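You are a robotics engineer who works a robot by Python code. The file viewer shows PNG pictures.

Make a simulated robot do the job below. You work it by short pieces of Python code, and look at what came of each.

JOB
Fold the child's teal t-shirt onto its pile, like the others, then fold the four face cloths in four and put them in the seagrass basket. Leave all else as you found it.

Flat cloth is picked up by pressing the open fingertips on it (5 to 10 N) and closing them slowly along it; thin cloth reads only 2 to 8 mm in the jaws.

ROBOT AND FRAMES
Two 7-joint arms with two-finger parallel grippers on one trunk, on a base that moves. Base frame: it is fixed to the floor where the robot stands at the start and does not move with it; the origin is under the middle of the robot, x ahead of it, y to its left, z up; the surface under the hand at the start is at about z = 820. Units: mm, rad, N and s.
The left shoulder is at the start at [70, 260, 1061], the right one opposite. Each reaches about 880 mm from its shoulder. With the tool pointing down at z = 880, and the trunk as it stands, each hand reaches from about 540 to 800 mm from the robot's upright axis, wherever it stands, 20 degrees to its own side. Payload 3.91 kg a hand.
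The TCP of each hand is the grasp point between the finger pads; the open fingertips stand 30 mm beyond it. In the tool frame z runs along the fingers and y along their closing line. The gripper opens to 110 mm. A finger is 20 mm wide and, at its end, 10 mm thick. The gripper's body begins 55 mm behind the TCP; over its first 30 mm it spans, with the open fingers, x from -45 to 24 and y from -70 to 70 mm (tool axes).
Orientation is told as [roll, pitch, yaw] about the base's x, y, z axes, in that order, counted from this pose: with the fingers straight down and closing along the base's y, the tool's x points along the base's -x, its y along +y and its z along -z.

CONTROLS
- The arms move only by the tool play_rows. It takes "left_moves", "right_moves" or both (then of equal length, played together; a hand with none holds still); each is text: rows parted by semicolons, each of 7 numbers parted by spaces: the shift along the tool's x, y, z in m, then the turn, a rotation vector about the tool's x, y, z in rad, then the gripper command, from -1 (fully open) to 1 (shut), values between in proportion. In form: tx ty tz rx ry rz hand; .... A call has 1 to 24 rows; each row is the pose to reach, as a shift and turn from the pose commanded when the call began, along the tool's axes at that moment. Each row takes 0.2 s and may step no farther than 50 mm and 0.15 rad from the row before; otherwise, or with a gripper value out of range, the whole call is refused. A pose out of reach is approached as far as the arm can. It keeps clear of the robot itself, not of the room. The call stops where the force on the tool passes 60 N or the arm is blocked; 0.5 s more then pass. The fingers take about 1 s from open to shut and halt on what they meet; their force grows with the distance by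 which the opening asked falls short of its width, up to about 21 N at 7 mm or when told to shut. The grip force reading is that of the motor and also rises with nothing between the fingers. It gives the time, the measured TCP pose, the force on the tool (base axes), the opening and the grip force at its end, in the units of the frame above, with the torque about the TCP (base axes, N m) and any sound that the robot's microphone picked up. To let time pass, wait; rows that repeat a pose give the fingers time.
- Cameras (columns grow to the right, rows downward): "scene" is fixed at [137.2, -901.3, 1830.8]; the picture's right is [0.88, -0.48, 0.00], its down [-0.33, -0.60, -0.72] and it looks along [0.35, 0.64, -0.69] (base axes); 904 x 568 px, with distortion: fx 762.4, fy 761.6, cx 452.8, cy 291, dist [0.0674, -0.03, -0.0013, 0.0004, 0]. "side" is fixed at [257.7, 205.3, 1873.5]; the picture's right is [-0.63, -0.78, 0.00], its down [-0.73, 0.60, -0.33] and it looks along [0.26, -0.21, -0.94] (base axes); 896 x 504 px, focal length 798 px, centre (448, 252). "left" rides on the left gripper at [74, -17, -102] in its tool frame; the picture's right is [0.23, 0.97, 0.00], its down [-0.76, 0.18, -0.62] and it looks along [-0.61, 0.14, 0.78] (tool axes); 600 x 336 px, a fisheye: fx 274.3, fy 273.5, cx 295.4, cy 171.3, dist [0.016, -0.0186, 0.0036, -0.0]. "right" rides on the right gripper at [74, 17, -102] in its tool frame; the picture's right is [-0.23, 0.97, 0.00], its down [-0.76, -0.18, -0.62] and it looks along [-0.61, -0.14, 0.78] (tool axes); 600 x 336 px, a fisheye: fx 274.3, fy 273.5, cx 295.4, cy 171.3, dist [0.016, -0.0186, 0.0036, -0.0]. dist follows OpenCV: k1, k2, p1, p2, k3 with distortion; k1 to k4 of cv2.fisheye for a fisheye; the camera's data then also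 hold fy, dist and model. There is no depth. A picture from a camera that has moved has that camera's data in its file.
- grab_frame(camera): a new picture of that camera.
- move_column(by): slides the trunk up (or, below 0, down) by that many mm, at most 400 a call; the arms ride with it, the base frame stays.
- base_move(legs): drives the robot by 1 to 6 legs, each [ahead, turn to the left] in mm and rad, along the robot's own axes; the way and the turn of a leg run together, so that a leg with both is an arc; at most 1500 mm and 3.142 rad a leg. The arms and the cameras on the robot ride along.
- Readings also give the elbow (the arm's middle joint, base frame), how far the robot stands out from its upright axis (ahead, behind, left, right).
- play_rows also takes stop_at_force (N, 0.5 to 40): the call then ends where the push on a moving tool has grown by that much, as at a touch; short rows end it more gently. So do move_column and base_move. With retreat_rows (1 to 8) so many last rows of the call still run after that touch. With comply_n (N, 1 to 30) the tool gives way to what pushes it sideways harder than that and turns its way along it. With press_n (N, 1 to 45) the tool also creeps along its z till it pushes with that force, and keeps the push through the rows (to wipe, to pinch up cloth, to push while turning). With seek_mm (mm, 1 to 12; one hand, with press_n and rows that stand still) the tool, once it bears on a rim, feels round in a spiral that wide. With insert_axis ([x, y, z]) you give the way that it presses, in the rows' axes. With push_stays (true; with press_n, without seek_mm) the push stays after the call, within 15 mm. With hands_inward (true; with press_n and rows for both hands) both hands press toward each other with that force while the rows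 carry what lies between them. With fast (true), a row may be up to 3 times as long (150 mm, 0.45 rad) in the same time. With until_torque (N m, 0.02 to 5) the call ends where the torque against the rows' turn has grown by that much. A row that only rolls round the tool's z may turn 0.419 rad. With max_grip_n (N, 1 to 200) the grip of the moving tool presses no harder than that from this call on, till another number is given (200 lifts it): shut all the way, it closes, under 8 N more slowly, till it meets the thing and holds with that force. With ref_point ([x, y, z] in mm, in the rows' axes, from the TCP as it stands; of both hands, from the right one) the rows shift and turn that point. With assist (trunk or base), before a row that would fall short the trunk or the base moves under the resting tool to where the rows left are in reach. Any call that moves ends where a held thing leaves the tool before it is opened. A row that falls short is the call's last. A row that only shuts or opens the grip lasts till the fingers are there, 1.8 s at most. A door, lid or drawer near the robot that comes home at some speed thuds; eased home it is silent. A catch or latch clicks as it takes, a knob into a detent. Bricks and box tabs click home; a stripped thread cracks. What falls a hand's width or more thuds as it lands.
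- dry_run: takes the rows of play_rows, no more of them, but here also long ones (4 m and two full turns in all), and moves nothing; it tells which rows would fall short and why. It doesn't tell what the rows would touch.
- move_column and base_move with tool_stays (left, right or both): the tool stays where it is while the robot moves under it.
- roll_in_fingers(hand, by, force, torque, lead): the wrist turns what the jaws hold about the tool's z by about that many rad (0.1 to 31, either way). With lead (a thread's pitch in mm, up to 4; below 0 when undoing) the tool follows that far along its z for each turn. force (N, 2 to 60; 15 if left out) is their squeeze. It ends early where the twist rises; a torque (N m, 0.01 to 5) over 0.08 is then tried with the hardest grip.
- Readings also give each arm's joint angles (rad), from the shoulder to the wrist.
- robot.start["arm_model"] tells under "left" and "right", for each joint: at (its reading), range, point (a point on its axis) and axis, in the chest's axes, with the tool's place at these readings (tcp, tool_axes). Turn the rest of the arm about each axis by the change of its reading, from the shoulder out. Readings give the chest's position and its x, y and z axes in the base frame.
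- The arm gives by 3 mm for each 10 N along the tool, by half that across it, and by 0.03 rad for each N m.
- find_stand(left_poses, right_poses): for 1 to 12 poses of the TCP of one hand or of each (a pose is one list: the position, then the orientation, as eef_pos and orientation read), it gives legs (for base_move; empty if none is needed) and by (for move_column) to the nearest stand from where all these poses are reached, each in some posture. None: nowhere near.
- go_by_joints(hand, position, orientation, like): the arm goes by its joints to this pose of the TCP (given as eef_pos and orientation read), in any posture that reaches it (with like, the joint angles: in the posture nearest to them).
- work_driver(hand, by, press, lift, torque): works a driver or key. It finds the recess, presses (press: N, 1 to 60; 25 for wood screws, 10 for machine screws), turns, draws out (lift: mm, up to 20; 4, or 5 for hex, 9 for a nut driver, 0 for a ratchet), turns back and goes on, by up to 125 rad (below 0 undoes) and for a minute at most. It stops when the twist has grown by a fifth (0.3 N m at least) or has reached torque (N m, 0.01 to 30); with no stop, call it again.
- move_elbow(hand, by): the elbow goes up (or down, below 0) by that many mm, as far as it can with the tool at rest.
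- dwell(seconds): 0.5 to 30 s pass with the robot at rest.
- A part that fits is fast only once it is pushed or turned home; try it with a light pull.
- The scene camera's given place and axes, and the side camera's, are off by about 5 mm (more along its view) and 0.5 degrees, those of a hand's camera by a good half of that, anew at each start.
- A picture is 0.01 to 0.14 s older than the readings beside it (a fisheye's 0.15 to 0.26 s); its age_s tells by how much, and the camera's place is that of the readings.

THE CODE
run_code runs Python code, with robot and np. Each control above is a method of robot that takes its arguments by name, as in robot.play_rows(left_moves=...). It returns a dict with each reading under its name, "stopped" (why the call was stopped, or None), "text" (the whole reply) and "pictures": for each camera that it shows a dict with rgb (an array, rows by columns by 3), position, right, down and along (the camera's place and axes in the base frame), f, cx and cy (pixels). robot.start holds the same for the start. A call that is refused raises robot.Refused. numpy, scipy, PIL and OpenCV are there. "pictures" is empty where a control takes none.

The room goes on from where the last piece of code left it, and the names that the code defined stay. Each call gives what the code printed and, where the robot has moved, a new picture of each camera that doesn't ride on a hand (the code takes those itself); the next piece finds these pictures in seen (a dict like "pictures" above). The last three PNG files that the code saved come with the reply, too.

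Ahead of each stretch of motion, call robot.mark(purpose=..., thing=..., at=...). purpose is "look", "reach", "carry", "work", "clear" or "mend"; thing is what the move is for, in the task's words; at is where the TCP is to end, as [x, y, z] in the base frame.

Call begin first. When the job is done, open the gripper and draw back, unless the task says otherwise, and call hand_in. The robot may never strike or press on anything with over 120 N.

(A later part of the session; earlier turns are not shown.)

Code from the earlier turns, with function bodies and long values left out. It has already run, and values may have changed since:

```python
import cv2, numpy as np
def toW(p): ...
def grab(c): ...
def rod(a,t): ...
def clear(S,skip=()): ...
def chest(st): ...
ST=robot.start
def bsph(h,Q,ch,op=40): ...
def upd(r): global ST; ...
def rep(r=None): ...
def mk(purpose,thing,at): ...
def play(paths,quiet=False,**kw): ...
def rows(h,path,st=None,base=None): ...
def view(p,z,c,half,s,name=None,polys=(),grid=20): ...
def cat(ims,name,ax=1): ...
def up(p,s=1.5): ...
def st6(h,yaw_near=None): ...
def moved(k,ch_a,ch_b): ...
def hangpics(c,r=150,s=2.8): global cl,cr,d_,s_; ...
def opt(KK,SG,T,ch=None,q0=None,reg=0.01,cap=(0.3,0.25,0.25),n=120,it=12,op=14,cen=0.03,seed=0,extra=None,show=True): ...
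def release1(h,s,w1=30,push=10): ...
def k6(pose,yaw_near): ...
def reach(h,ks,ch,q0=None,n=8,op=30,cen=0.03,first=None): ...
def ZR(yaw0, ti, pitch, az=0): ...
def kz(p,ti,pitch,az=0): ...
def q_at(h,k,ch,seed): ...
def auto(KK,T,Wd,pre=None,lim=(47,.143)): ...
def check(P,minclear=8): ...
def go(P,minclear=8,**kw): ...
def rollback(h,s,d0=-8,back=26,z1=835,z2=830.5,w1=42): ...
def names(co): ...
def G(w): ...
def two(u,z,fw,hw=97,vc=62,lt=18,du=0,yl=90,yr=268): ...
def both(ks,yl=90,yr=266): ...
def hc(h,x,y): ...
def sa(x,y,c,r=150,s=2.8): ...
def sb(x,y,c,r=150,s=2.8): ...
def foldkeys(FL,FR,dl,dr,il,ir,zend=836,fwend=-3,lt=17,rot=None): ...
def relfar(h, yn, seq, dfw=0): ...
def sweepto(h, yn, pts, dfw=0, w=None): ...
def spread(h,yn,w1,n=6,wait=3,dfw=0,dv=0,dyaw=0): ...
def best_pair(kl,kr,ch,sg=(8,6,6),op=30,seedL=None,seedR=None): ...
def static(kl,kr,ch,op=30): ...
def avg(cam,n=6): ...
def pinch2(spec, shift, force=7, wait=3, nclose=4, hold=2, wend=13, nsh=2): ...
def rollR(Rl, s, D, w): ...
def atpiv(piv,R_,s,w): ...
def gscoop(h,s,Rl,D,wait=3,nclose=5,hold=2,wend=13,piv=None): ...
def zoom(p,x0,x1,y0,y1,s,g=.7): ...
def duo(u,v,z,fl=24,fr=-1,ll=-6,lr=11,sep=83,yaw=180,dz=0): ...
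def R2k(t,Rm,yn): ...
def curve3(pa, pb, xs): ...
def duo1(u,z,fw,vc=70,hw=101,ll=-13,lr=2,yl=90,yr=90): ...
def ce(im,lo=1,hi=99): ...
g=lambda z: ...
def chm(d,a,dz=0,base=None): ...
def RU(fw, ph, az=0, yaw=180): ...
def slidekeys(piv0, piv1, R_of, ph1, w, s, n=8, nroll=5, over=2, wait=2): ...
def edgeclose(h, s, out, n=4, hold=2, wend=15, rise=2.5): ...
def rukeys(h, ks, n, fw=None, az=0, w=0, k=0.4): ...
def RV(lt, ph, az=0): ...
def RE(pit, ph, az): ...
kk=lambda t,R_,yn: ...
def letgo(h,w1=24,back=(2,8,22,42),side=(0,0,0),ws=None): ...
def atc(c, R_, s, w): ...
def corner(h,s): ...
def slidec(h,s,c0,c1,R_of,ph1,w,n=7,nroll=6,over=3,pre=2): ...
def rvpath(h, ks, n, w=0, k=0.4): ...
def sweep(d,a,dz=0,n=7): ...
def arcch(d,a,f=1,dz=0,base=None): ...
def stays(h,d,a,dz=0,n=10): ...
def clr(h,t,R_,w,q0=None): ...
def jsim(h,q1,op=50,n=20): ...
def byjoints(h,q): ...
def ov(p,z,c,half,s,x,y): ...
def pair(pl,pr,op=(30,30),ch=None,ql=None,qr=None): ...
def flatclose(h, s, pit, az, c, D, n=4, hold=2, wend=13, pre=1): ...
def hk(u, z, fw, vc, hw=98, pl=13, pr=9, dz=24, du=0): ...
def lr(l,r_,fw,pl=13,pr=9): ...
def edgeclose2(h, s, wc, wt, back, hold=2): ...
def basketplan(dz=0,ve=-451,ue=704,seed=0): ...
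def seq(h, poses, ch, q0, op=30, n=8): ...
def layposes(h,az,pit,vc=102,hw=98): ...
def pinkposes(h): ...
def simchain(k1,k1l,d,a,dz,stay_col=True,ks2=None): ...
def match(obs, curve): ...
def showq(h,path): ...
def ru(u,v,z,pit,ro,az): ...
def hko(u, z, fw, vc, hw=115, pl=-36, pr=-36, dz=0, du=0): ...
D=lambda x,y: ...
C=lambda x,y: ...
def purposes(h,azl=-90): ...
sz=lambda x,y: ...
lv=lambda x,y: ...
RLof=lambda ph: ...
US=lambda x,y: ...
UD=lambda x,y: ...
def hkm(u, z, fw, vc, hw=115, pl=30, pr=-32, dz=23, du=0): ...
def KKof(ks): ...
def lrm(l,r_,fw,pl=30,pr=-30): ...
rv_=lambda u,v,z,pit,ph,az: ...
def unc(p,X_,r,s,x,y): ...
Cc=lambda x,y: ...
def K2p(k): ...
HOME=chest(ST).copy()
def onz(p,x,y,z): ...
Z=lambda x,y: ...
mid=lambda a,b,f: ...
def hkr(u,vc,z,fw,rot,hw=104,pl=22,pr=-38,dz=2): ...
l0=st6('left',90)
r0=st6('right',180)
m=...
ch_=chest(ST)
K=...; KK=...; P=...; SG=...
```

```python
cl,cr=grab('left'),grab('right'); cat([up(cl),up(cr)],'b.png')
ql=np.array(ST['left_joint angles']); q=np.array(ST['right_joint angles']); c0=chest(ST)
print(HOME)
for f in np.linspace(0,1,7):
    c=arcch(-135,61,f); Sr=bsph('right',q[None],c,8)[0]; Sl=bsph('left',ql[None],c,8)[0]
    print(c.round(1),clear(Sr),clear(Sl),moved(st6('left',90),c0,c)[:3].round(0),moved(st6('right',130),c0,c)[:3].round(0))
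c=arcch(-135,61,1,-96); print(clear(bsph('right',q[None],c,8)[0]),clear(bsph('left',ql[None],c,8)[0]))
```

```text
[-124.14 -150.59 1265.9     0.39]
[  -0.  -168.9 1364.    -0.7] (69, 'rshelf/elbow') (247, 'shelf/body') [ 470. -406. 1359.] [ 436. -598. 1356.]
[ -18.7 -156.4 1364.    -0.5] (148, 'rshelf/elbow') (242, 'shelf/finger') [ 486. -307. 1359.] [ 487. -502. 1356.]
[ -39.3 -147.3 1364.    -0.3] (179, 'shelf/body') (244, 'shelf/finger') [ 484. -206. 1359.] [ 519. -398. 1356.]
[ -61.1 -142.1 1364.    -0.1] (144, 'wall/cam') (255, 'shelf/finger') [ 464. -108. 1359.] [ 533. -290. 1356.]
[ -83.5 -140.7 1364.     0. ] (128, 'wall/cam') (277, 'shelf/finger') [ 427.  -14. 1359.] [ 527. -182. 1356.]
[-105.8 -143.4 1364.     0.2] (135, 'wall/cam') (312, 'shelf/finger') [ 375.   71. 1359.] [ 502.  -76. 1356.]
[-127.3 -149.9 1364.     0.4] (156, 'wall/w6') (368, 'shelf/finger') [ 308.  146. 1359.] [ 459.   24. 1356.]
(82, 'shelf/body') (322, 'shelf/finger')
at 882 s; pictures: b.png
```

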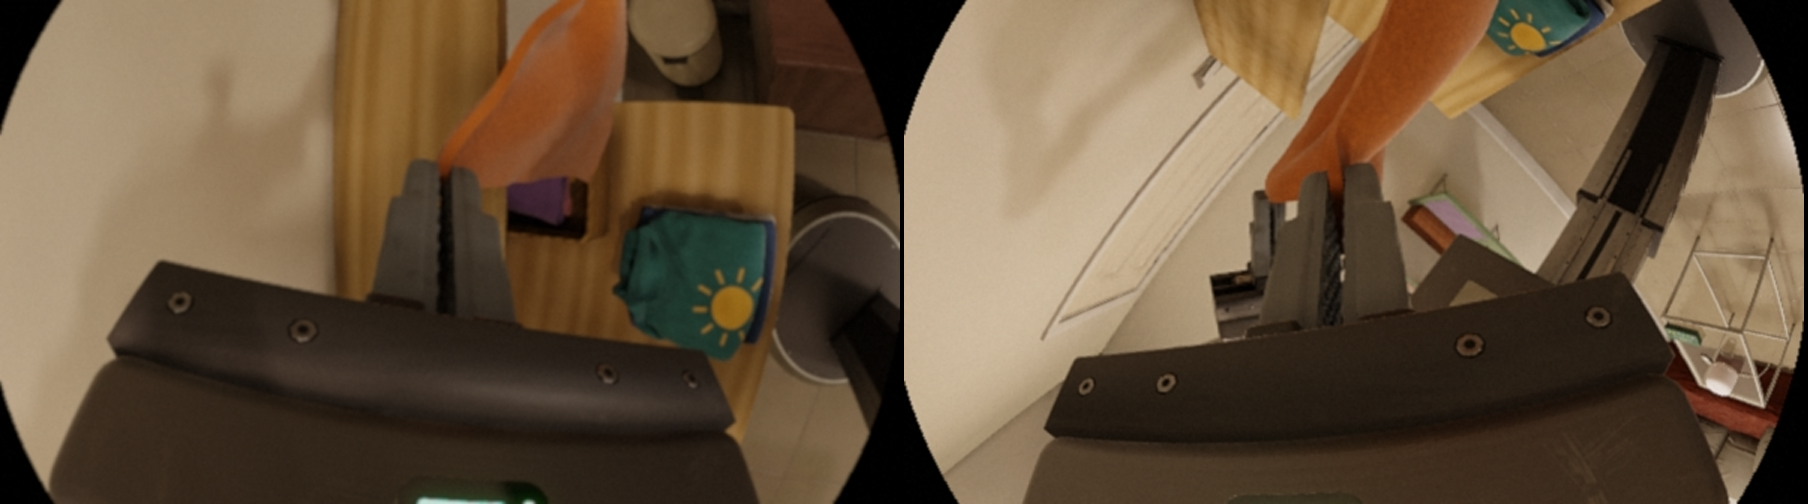

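```python
mk('carry','orange face cloth',[459,24,1260])
r=upd(robot.base_move(legs=[[-135,float(np.radians(62))]])); rep(r)
ql=np.array(ST['left_joint angles']); q=np.array(ST['right_joint angles']); c=arcch(0,0,1,-96)
cz=clear(bsph('right',q[None],c,8)[0]); print(cz)
if cz[0]>50 and r['stopped'] is None:
    r=upd(robot.move_column(by=-97)); rep(r)
hangpics((385,85,1150),r=170,s=2.6)
```

```text
t 885.0 stopped None chest [-125.1 -152.6 1364. ] 24.4
  left tip [ 297.3  161.9 1358.3] z [ 0.68  0.31 -0.67] y [-0.47 -0.51 -0.72] op 2.9 gf 7.3 F [-0.2 -0.3 -0.5] q [ 2.56  0.22 -1.94  2.28 -1.22 -0.1  -0.85] (378, 'shelf/finger')
  right tip [ 453.9   45.3 1355.2] z [-0.6   0.59 -0.54] y [ 0.01 -0.67 -0.74] op 4.2 gf 2.8 F [ 1.5  0.9 -0.7] q [ 1.95  0.25 -1.83  0.82 -1.21  1.34 -0.51] (157, 'wall/w6')
(83, 'shelf/body')
t 887.1 stopped None chest [-126.7 -152.1 1267. ] 24.4
  left tip [ 295.6  162.6 1262.2] z [ 0.68  0.31 -0.67] y [-0.47 -0.51 -0.72] op 2.9 gf 8.1 F [-0.4 -0.4 -0.5] q [ 2.56  0.22 -1.94  2.28 -1.22 -0.1  -0.86] (336, 'shelf/finger')
  right tip [ 452.1   45.8 1259.6] z [-0.6   0.59 -0.54] y [ 0.01 -0.67 -0.74] op 4.2 gf 2.9 F [ 1.5  1.1 -0.6] q [ 1.95  0.24 -1.83  0.82 -1.21  1.34 -0.52] (84, 'shelf/body')
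at 889 s; pictures: scene, side, a.png, b.png
```

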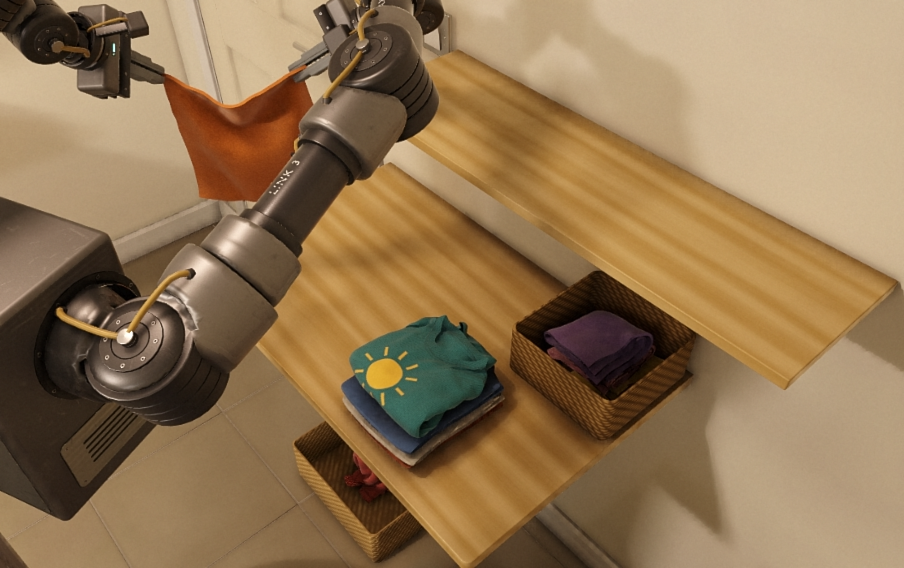

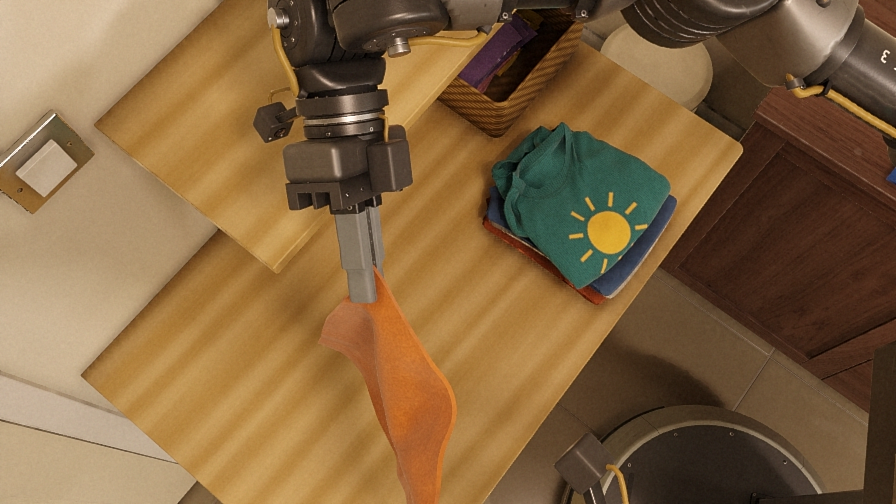

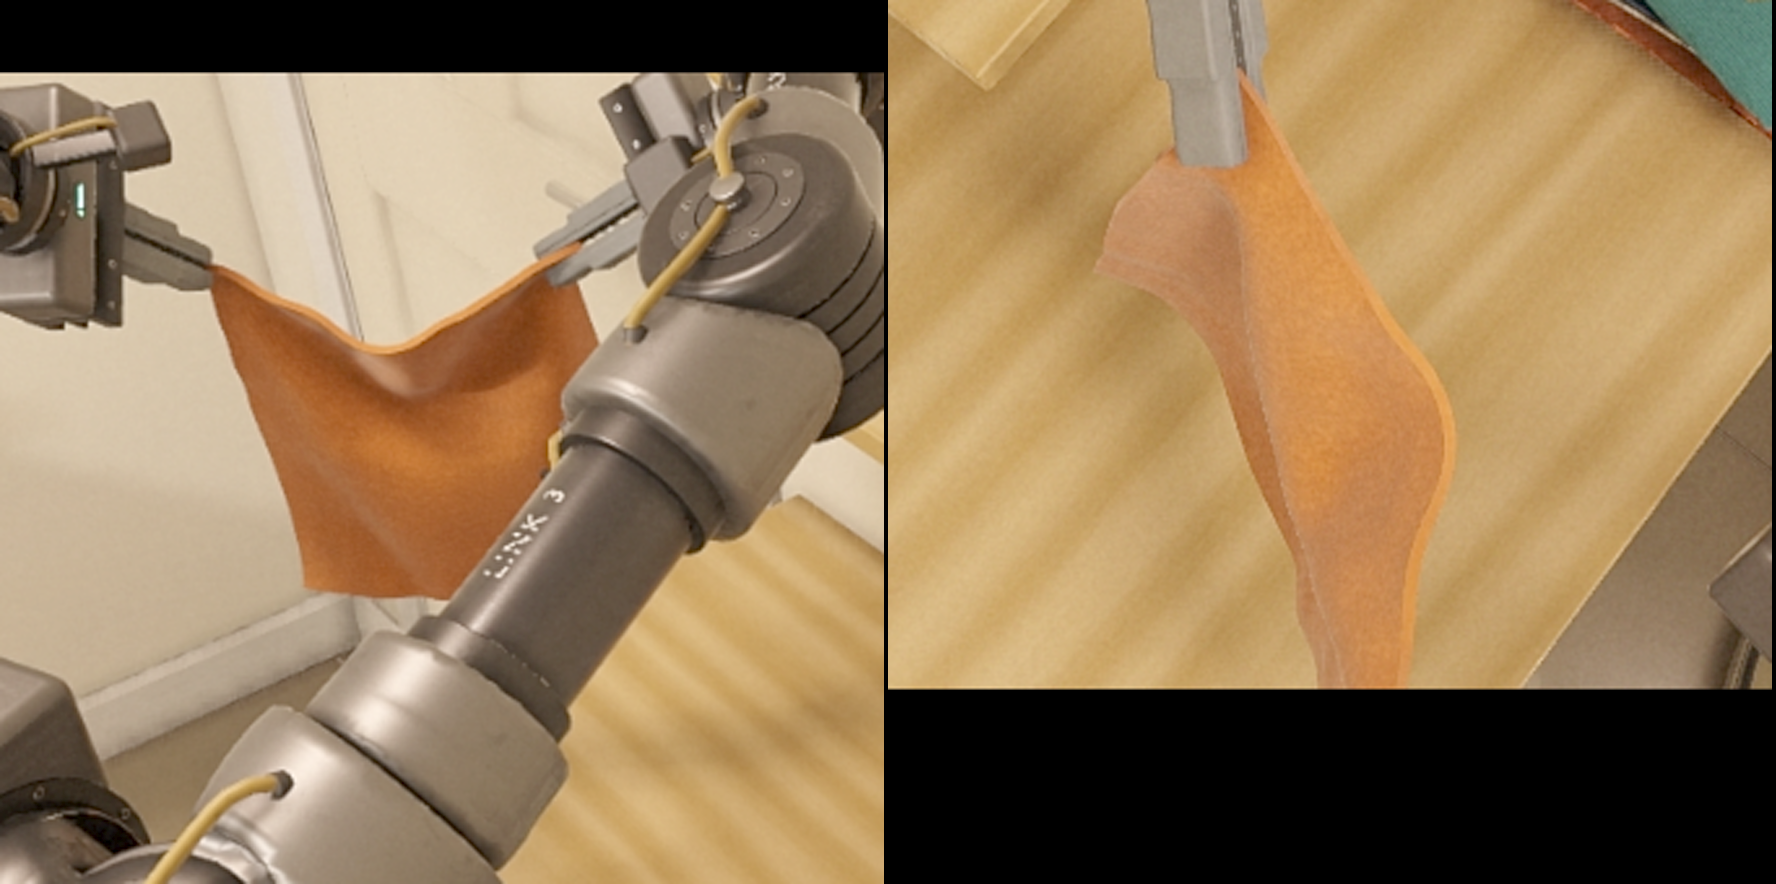

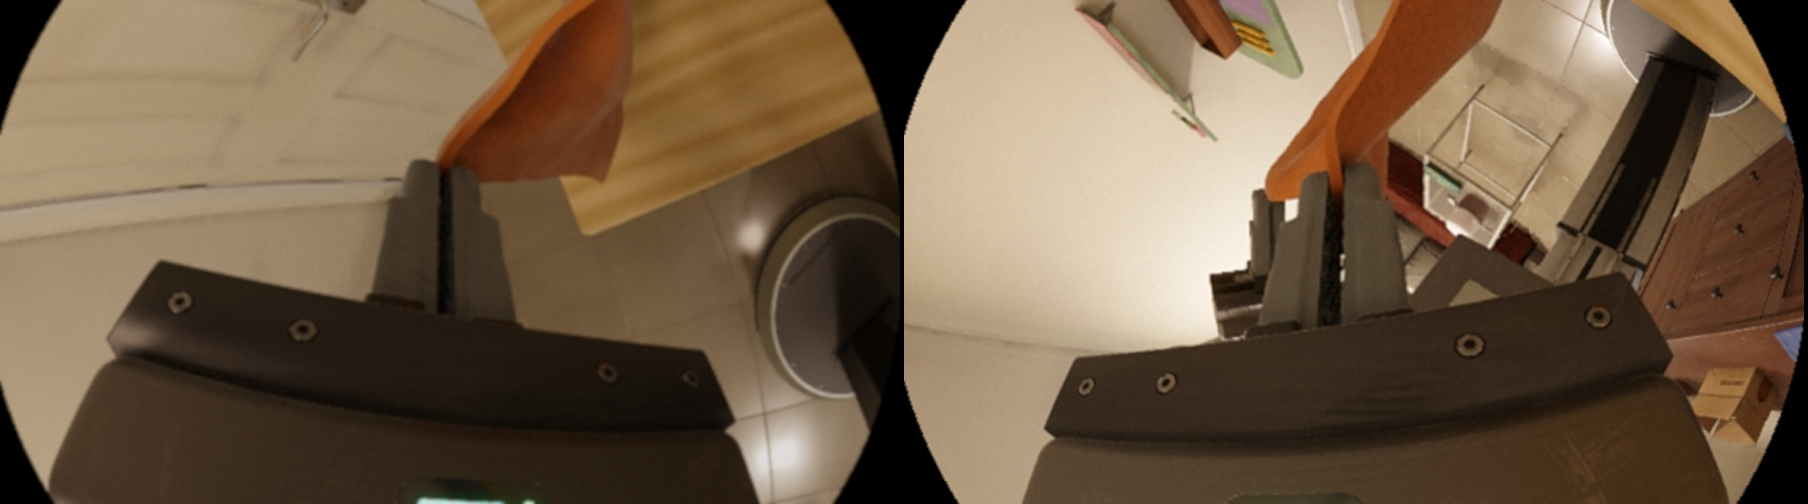

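```python
l0=st6('left',110); r0=st6('right',190); print(l0.round(0),r0.round(0))
VC1=123; HW=106
A=hkr(250,VC1,1032,14,0,HW); B=hkr(355,VC1,992,4,0,HW); C=hkr(462,VC1,940,4,0,HW); D=hkr(420,VC1,890,14,0,HW); F=hkr(325,VC1,839,31,0,HW)
print(np.round(A))
def mid2(f,u,v,z,rot,hw):
    Rz=rod((0,0,1),np.radians(rot)); e=Rz@np.array([0,hw,0.]); c=np.array([u,v,z],float)
    return list(c+e)+m(l0[3:],A[0][3:],f),list(c-e)+m(r0[3:],A[1][3:],f)
M1=mid2(.35,325,112,1225,35,100); M2=mid2(.72,272,120,1135,12,103)
ks=[M1,M2,A,B,C,D,F]
KK={'left':[l0]+[k[0] for k in ks],'right':[r0]+[k[1] for k in ks]}
z6=[0]*6
SG={'left':[z6,[0,0,0,8,8,8],[0,0,0,8,8,8],[0,0,0,3,6,4],[0,0,0,3,5,4],[0,0,0,2,4,3],z6,z6],'right':[z6,[0,0,0,12,12,10],[0,0,0,12,10,8],[0,0,0,3,6,4],[0,0,0,3,5,4],[0,0,0,2,4,3],z6,z6]}
TT=[5,5,5,3,3,3,4]
K,Qe=opt(KK,SG,TT,op=6,it=14,cap=(.25,.25,.25),reg=.02)
P=auto({h:K[h][:6] for h in K},TT[:5],[0]*6); check(P)
print([round(float(np.linalg.norm(a[0]-b[0]))) for a,b in zip(P['left'],P['right'])])
```

```text
[ 296.  163. 1262.  130.   45.   25.] [ 452.   46. 1260.  197.  -48.   47.]
[[ 250.  229. 1032.   87.   14.  -23.]
 [ 250.   17. 1030.   95.   14.   39.]]
score -0.021 [[0.45 0.57 0.26 0.25 1.07]]
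left [[296, 163, 1262, 130, 45, 25], [268, 194, 1225, 117, 35, 5], [251, 221, 1135, 99, 24, -11], [250, 229, 1032, 85, 14, -23], [355, 229, 992, 89, 4, -22], [462, 229, 940, 88, 6, -23], [420, 229, 890, 87, 14, -23], [325, 229, 839, 84, 31, -25]] endq [ 1.43  0.68 -2.09  1.68 -0.32 -0.07 -2.78]
right [[452, 46, 1260, 197, -48, 47], [382, 30, 1225, 197, -18, 20], [293, 19, 1135, 131, 13, 27], [250, 17, 1030, 95, 10, 29], [355, 17, 990, 89, 4, 33], [462, 17, 938, 91, 5, 39], [420, 17, 888, 95, 14, 39], [325, 17, 837, 101, 31, 42]] endq [ 1.09  0.48 -1.97  2.04 -0.   -1.1   0.78]
  left 28 rows (np.float64(46.5), np.float64(0.086)) margin 0.22 clear 0 (341, 'shelf/finger') err 0.0 jump 0.29 endq [ 1.63  0.05 -2.32  0.67 -0.72  0.93 -2.59]
  right 28 rows (np.float64(45.7), np.float64(0.138)) margin 0.13 clear 27 (37, 'shelf/w5') err 0.0 jump 0.23 endq [ 1.48  0.59 -1.8   1.72 -0.61 -0.14  1.44]
  mutual (104, 'cam/body')
[195, 197, 198, 200, 200, 200, 200, 201, 201, 202, 203, 204, 204, 205, 205, 206, 207, 208, 209, 210, 212, 212, 212, 212, 212, 212, 212, 212]
at 889 s; pictures: none, as the robot has not moved
```

```python
KO={h:[list(k) for k in K[h]] for h in K}
P=auto({h:KO[h][:4] for h in K},TT[:3],[0]*4)
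mk('carry','orange face cloth',[250,17,1030])
r=go(P)
hangpics((250,123,930),r=150,s=2.8)
```

```text
left 23 rows (np.float64(17.3), np.float64(0.075)) margin 0.22 clear 0 (341, 'shelf/finger') err 0.0 jump 0.1 endq [ 1.98  0.76 -2.11  2.   -0.77  0.27 -2.36]
  right 23 rows (np.float64(18.1), np.float64(0.138)) margin 0.13 clear 0 (97, 'shelf/body') err 0.0 jump 0.2 endq [ 1.87  0.19 -1.81  2.37 -1.09 -0.44  2.47]
  mutual (104, 'cam/body')
t 894.2 stopped None chest [-125.4 -152.1 1266.6] 24.4
  left tip [ 251.3  229.1 1030.9] z [ 0.22 -0.38 -0.9 ] y [-0.97  0.03 -0.26] op 2.9 gf 8.0 F [0.7 0.9 0.1] q [ 1.98  0.76 -2.11  2.   -0.76  0.28 -2.37] (266, 'counter/finger')
  right tip [ 251.    16.9 1028.5] z [ 0.14  0.49 -0.86] y [-0.98 -0.04 -0.18] op 4.2 gf 2.7 F [ 0.6  0.3 -0.1] q [ 1.79  0.2  -1.72  2.37 -1.19 -0.44  2.47] (145, 'shelf/elbow')
at 896 s; pictures: scene, side, a.png, b.png
```

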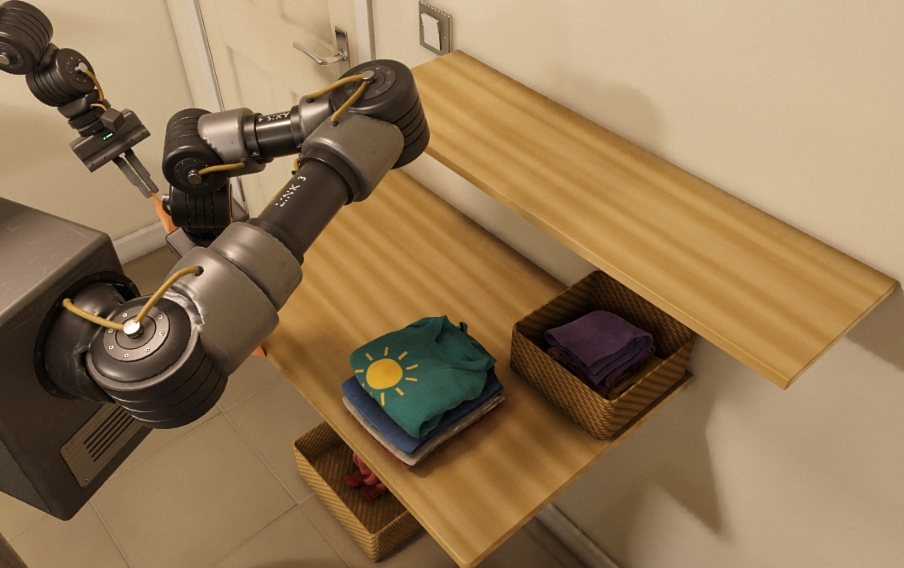

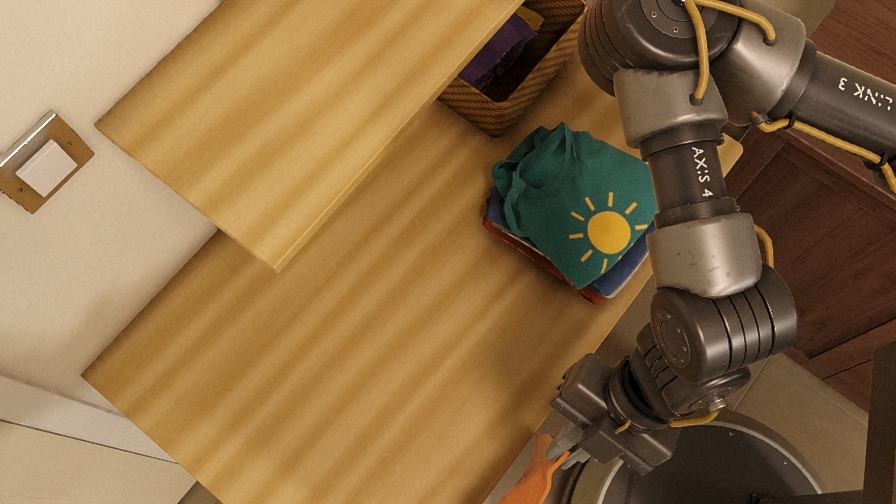

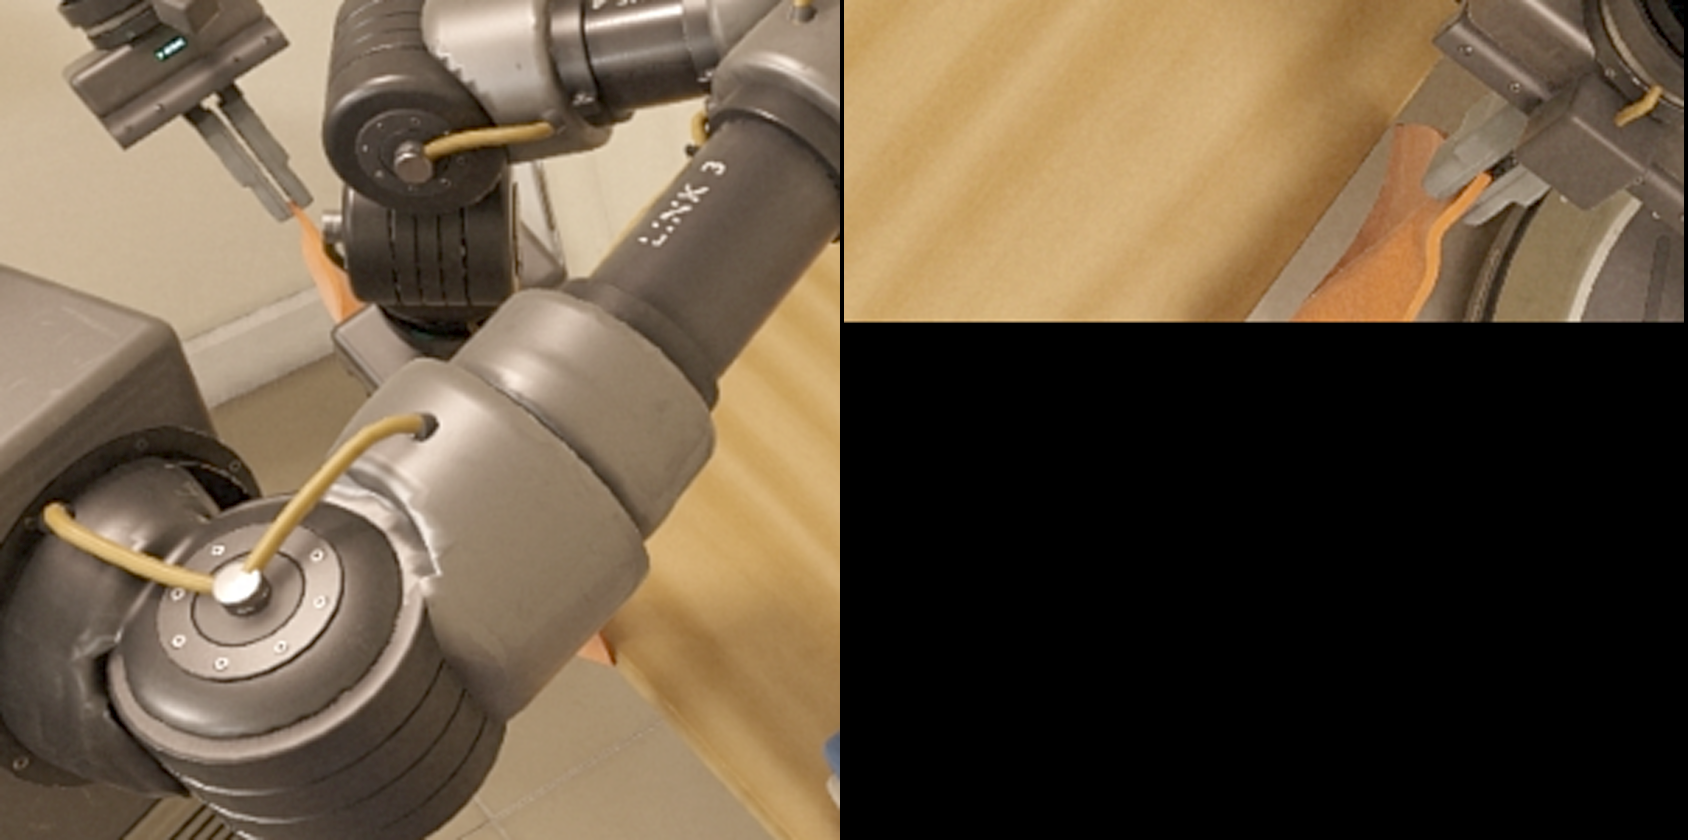

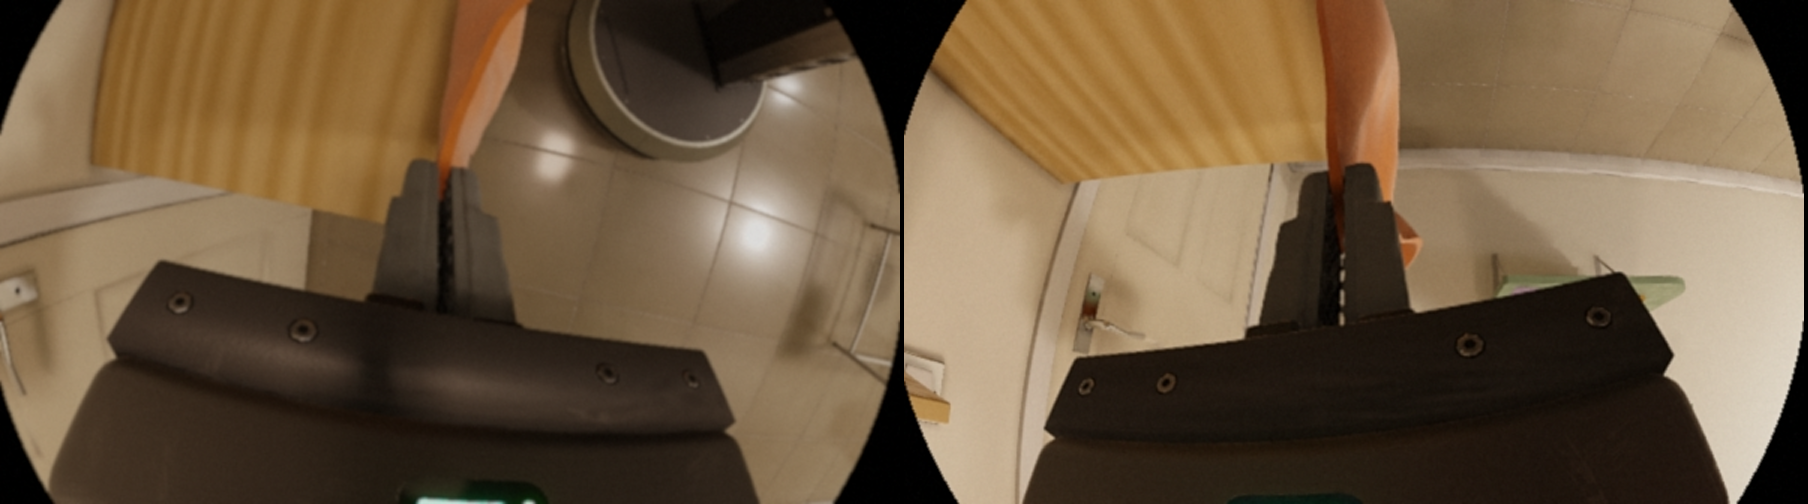

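```python
HW=108
for k in range(4,8): KO['left'][k][1]=VC1+HW; KO['right'][k][1]=VC1-HW
P=auto({'left':[st6('left',90)]+KO['left'][4:6],'right':[st6('right',90)]+KO['right'][4:6]},[4,4],[0]*3)
mk('work','orange face cloth',KO['right'][5][:3])
r=go(P)
s_,d_,cl,cr=avg('scene'),avg('side'),avg('left'),avg('right')
cat([view(d_,825,(380,123),150,2.8),view(s_,825,(380,123),150,2.8)],'a.png'); cat([view(cl,825,(380,123),150,2.8),view(cr,825,(380,123),150,2.8)],'b.png'); cat([up(cl),up(cr)],'c.png')
```

```text
left 8 rows (np.float64(30.1), np.float64(0.075)) margin 0.24 clear 7 (159, 'shelf/cam') err 0.0 jump 0.22 endq [ 1.63  0.06 -2.32  0.68 -0.72  0.93 -2.59]
  right 8 rows (np.float64(30.7), np.float64(0.058)) margin 0.21 clear 7 (35, 'shelf/w5') err 0.0 jump 0.15 endq [ 1.43  0.61 -1.71  1.72 -0.68 -0.16  1.41]
  mutual (185, 'cam/body')
t 899.0 stopped None chest [-126.  -151.8 1264. ] 24.4
  left tip [462.4 231.6 939.6] z [ 0.1  -0.39 -0.92] y [-0.99  0.   -0.11] op 2.9 gf 7.5 F [ 0.4  1.2 -0.1] q [ 1.65  0.06 -2.34  0.69 -0.7   0.93 -2.56] (159, 'shelf/cam')
  right tip [462.5  15.  939.4] z [ 0.08  0.63 -0.77] y [-1.    0.02 -0.09] op 4.2 gf 2.4 F [ 0.8  0.5 -0.3] q [ 1.43  0.61 -1.69  1.73 -0.7  -0.17  1.41] (36, 'shelf/w5')
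at 899 s; pictures: scene, side, a.png, b.png, c.png
```

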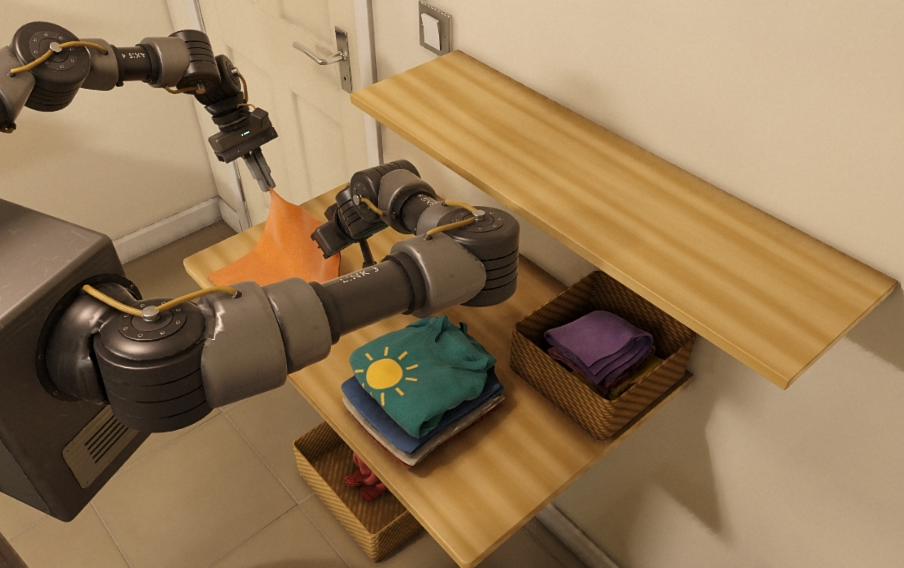

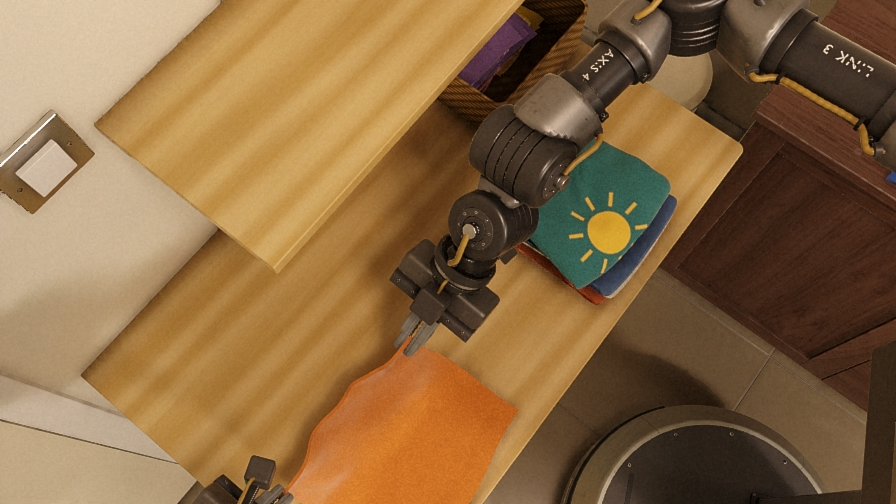

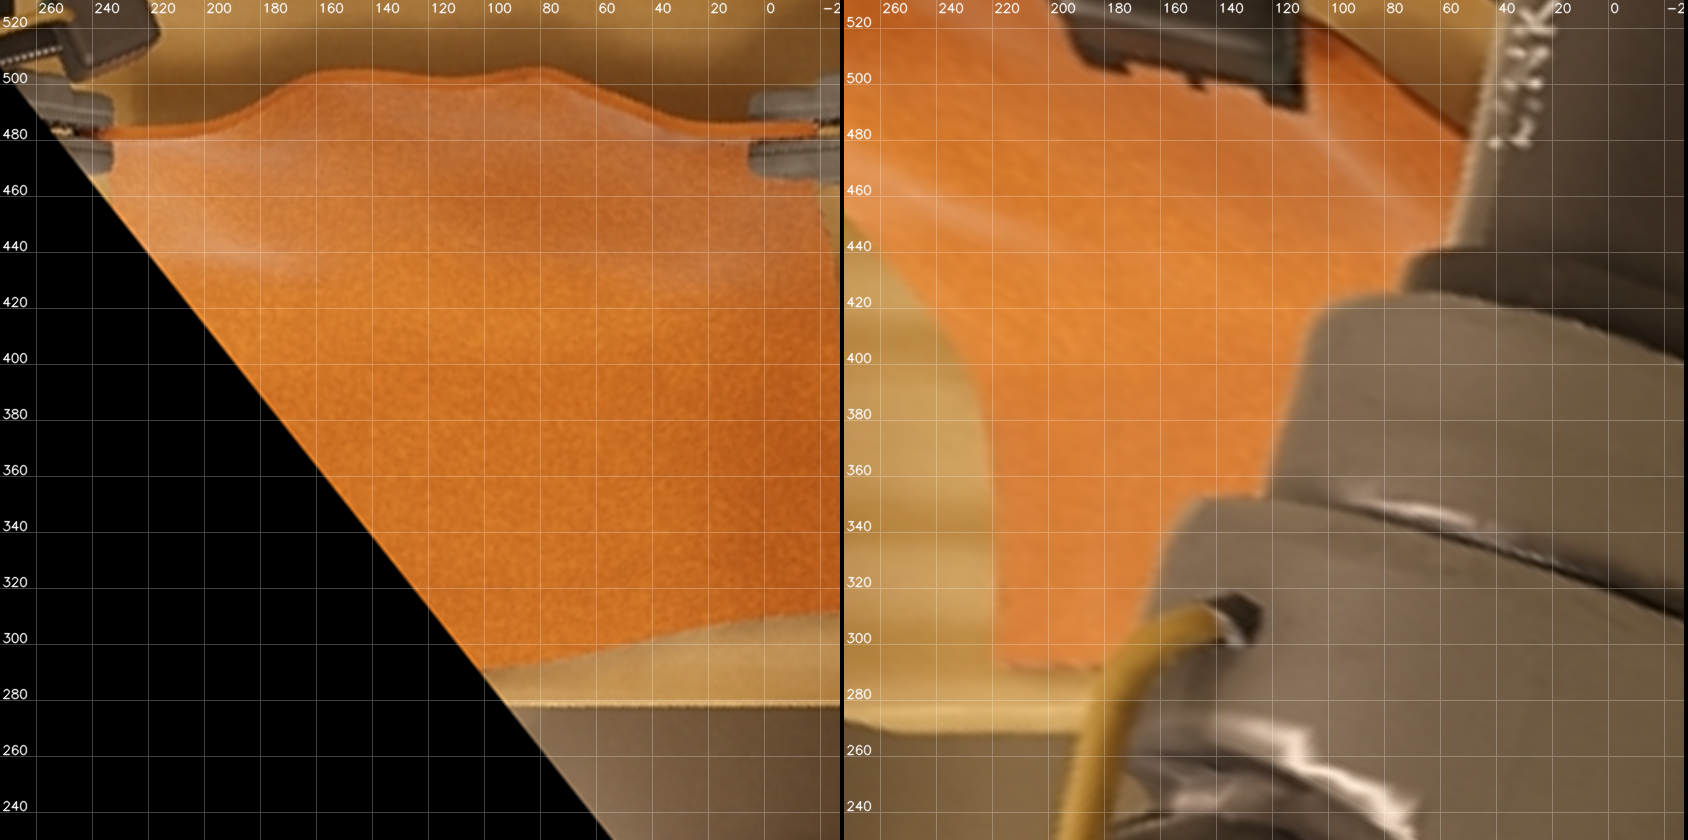

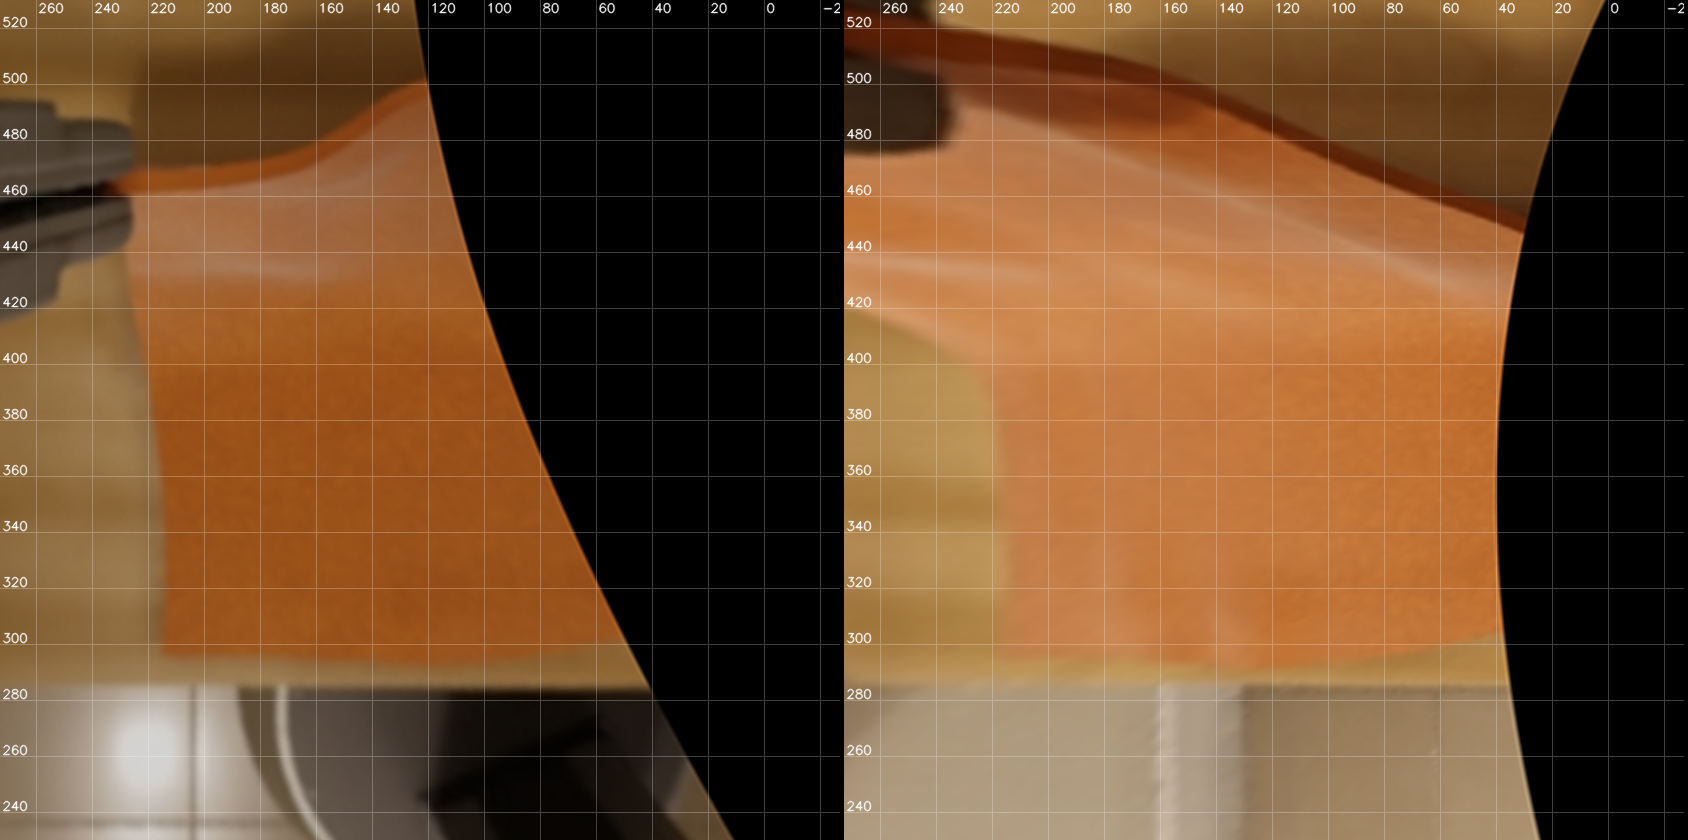

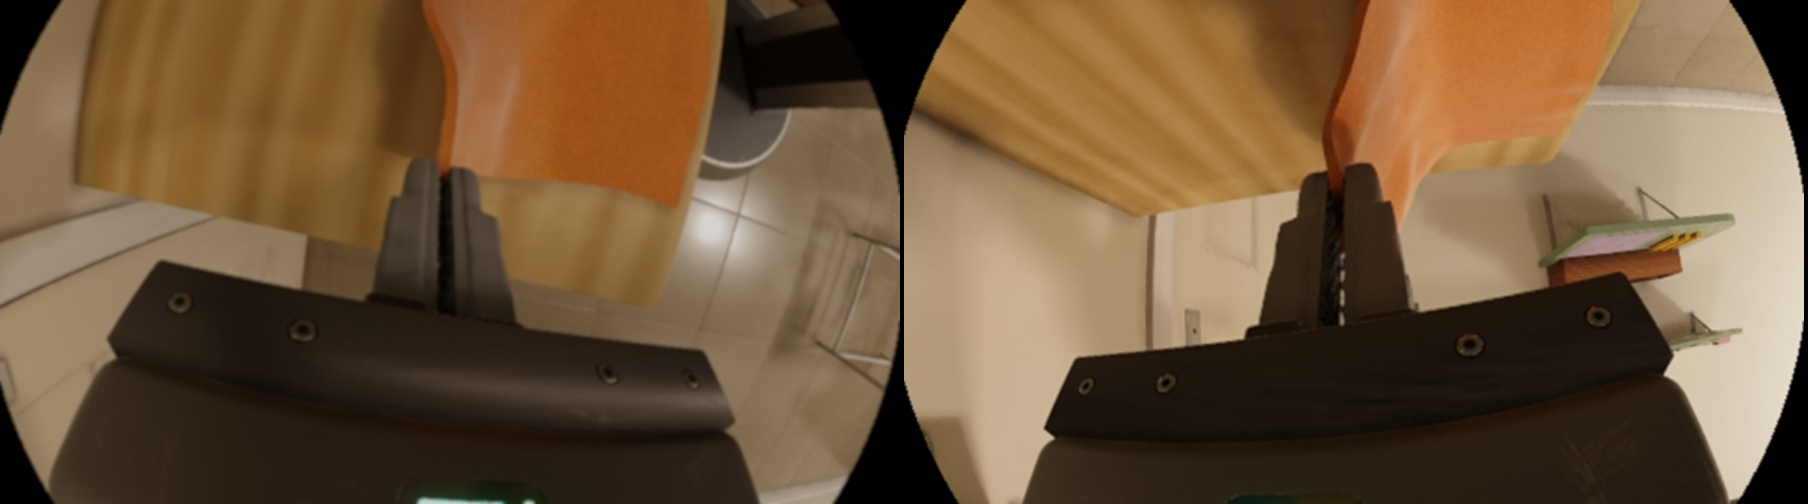

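```python
cat([view(d_,825,(380,20),90,5)],'a.png')
def kk(u,v,z,fw,pit,rot): 
    return list(R2k(np.array([u,v,z],float),rod((0,0,1),np.radians(rot))@RU(pit,fw,-90),90))
KK={'left':[st6('left',90),kk(412,217,895,14,22,2),kk(348,206,858,26,22,4),kk(311,203,839,31,22,4)],
    'right':[st6('right',90),kk(428,-1,892,14,-38,2),kk(374,-14,857,26,-38,4),kk(344,-17,839,31,-38,4)]}
P=auto(KK,[3,3,3],[0]*4); check(P)
print([round(float(np.linalg.norm(a[0]-b[0]))) for a,b in zip(P['left'],P['right'])])
```

```text
left 9 rows (np.float64(29.2), np.float64(0.081)) margin 0.31 clear 7 (66, 'counter/finger') err 0.0 jump 0.21 endq [ 1.42  0.68 -2.09  1.81 -0.32 -0.23 -2.69]
  right 9 rows (np.float64(25.5), np.float64(0.08)) margin 0.43 clear 8 (-8, 'pile/cam') err 0.0 jump 0.14 endq [ 1.04  0.63 -1.87  2.08 -0.03 -0.96  0.64]
  mutual (204, 'cam/body')
[217, 218, 219, 220, 221, 222, 222, 222, 222]
at 899 s; pictures: a.png
```

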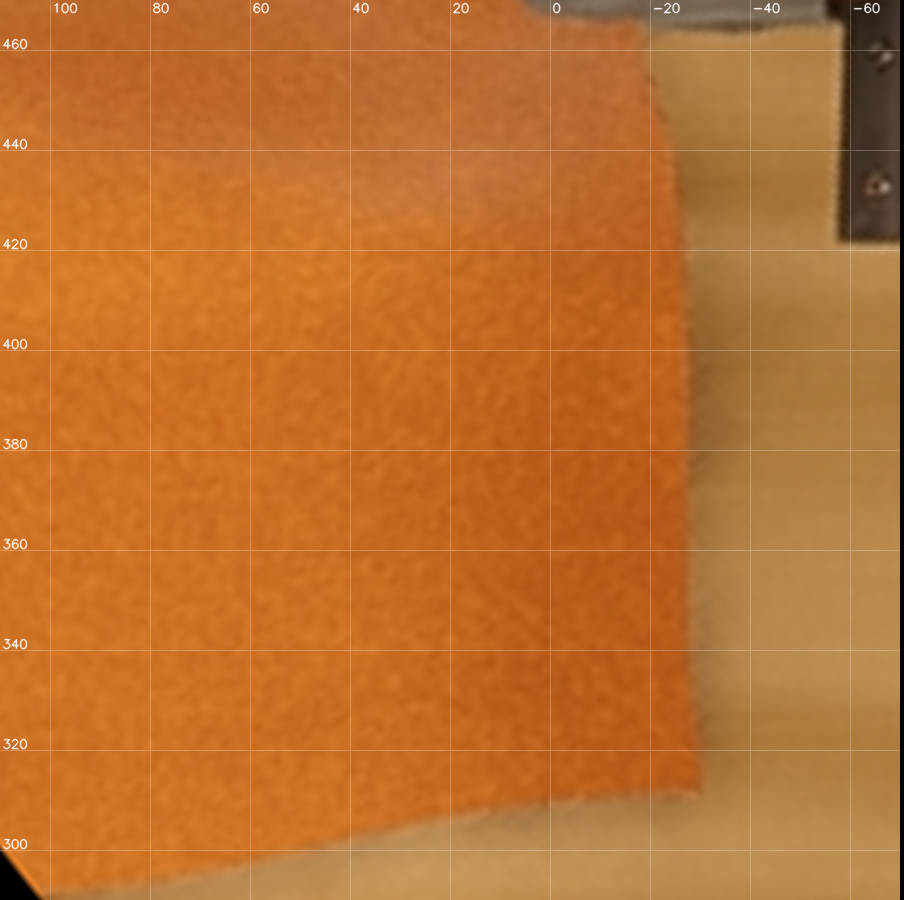

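```python
KK={'left':[st6('left',90),kk(412,218,895,14,22,2),kk(348,208,858,26,22,3),kk(311,205,839,31,22,3)],
    'right':[st6('right',90),kk(428,1,892,14,-30,2),kk(373,-11,857,26,-24,2),kk(342,-14,839,31,-22,2)]}
P=auto(KK,[3,3,3],[0]*4); ok=check(P,14)
print([round(float(np.linalg.norm(a[0]-b[0]))) for a,b in zip(P['left'],P['right'])])
if ok:
    mk('work','orange face cloth',[342,-14,839])
    r=play(P)
    s_,d_,cl,cr=avg('scene'),avg('side'),avg('left'),avg('right')
    cat([view(d_,828,(360,95),150,2.8),view(s_,828,(360,95),150,2.8)],'a.png'); cat([view(cl,828,(360,95),150,2.8),view(cr,828,(360,95),150,2.8)],'b.png'); cat([up(cl),up(cr)],'c.png')
```

```text
left 9 rows (np.float64(29.0), np.float64(0.08)) margin 0.3 clear 7 (65, 'counter/body') err 0.0 jump 0.22 endq [ 1.43  0.68 -2.1   1.8  -0.32 -0.21 -2.71]
  right 9 rows (np.float64(26.0), np.float64(0.089)) margin 0.29 clear 6 (18, 'pile/cam') err 0.0 jump 0.17 endq [ 1.32  0.24 -1.96  2.03 -1.18 -1.06  1.99]
  mutual (176, 'cam/body')
[217, 217, 218, 219, 220, 220, 221, 221, 221]
t 902.1 stopped None chest [-125.7 -152.  1266.6] 24.4
  left tip [310.6 206.3 838.7] z [ 0.5  -0.35 -0.8 ] y [-0.86 -0.04 -0.51] op 2.9 gf 8.1 F [0.7 0.5 0.1] q [ 1.44  0.68 -2.14  1.79 -0.29 -0.2  -2.7 ] (63, 'counter/finger')
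  right tip [342.3 -14.4 839.3] z [ 0.46  0.4  -0.79] y [-0.86 -0.04 -0.51] op 4.2 gf 2.7 F [0.4 0.3 0.2] q [ 1.31  0.26 -1.95  2.02 -1.15 -1.07  1.94] (21, 'pile/cam')
at 902 s; pictures: scene, side, a.png, b.png, c.png
```

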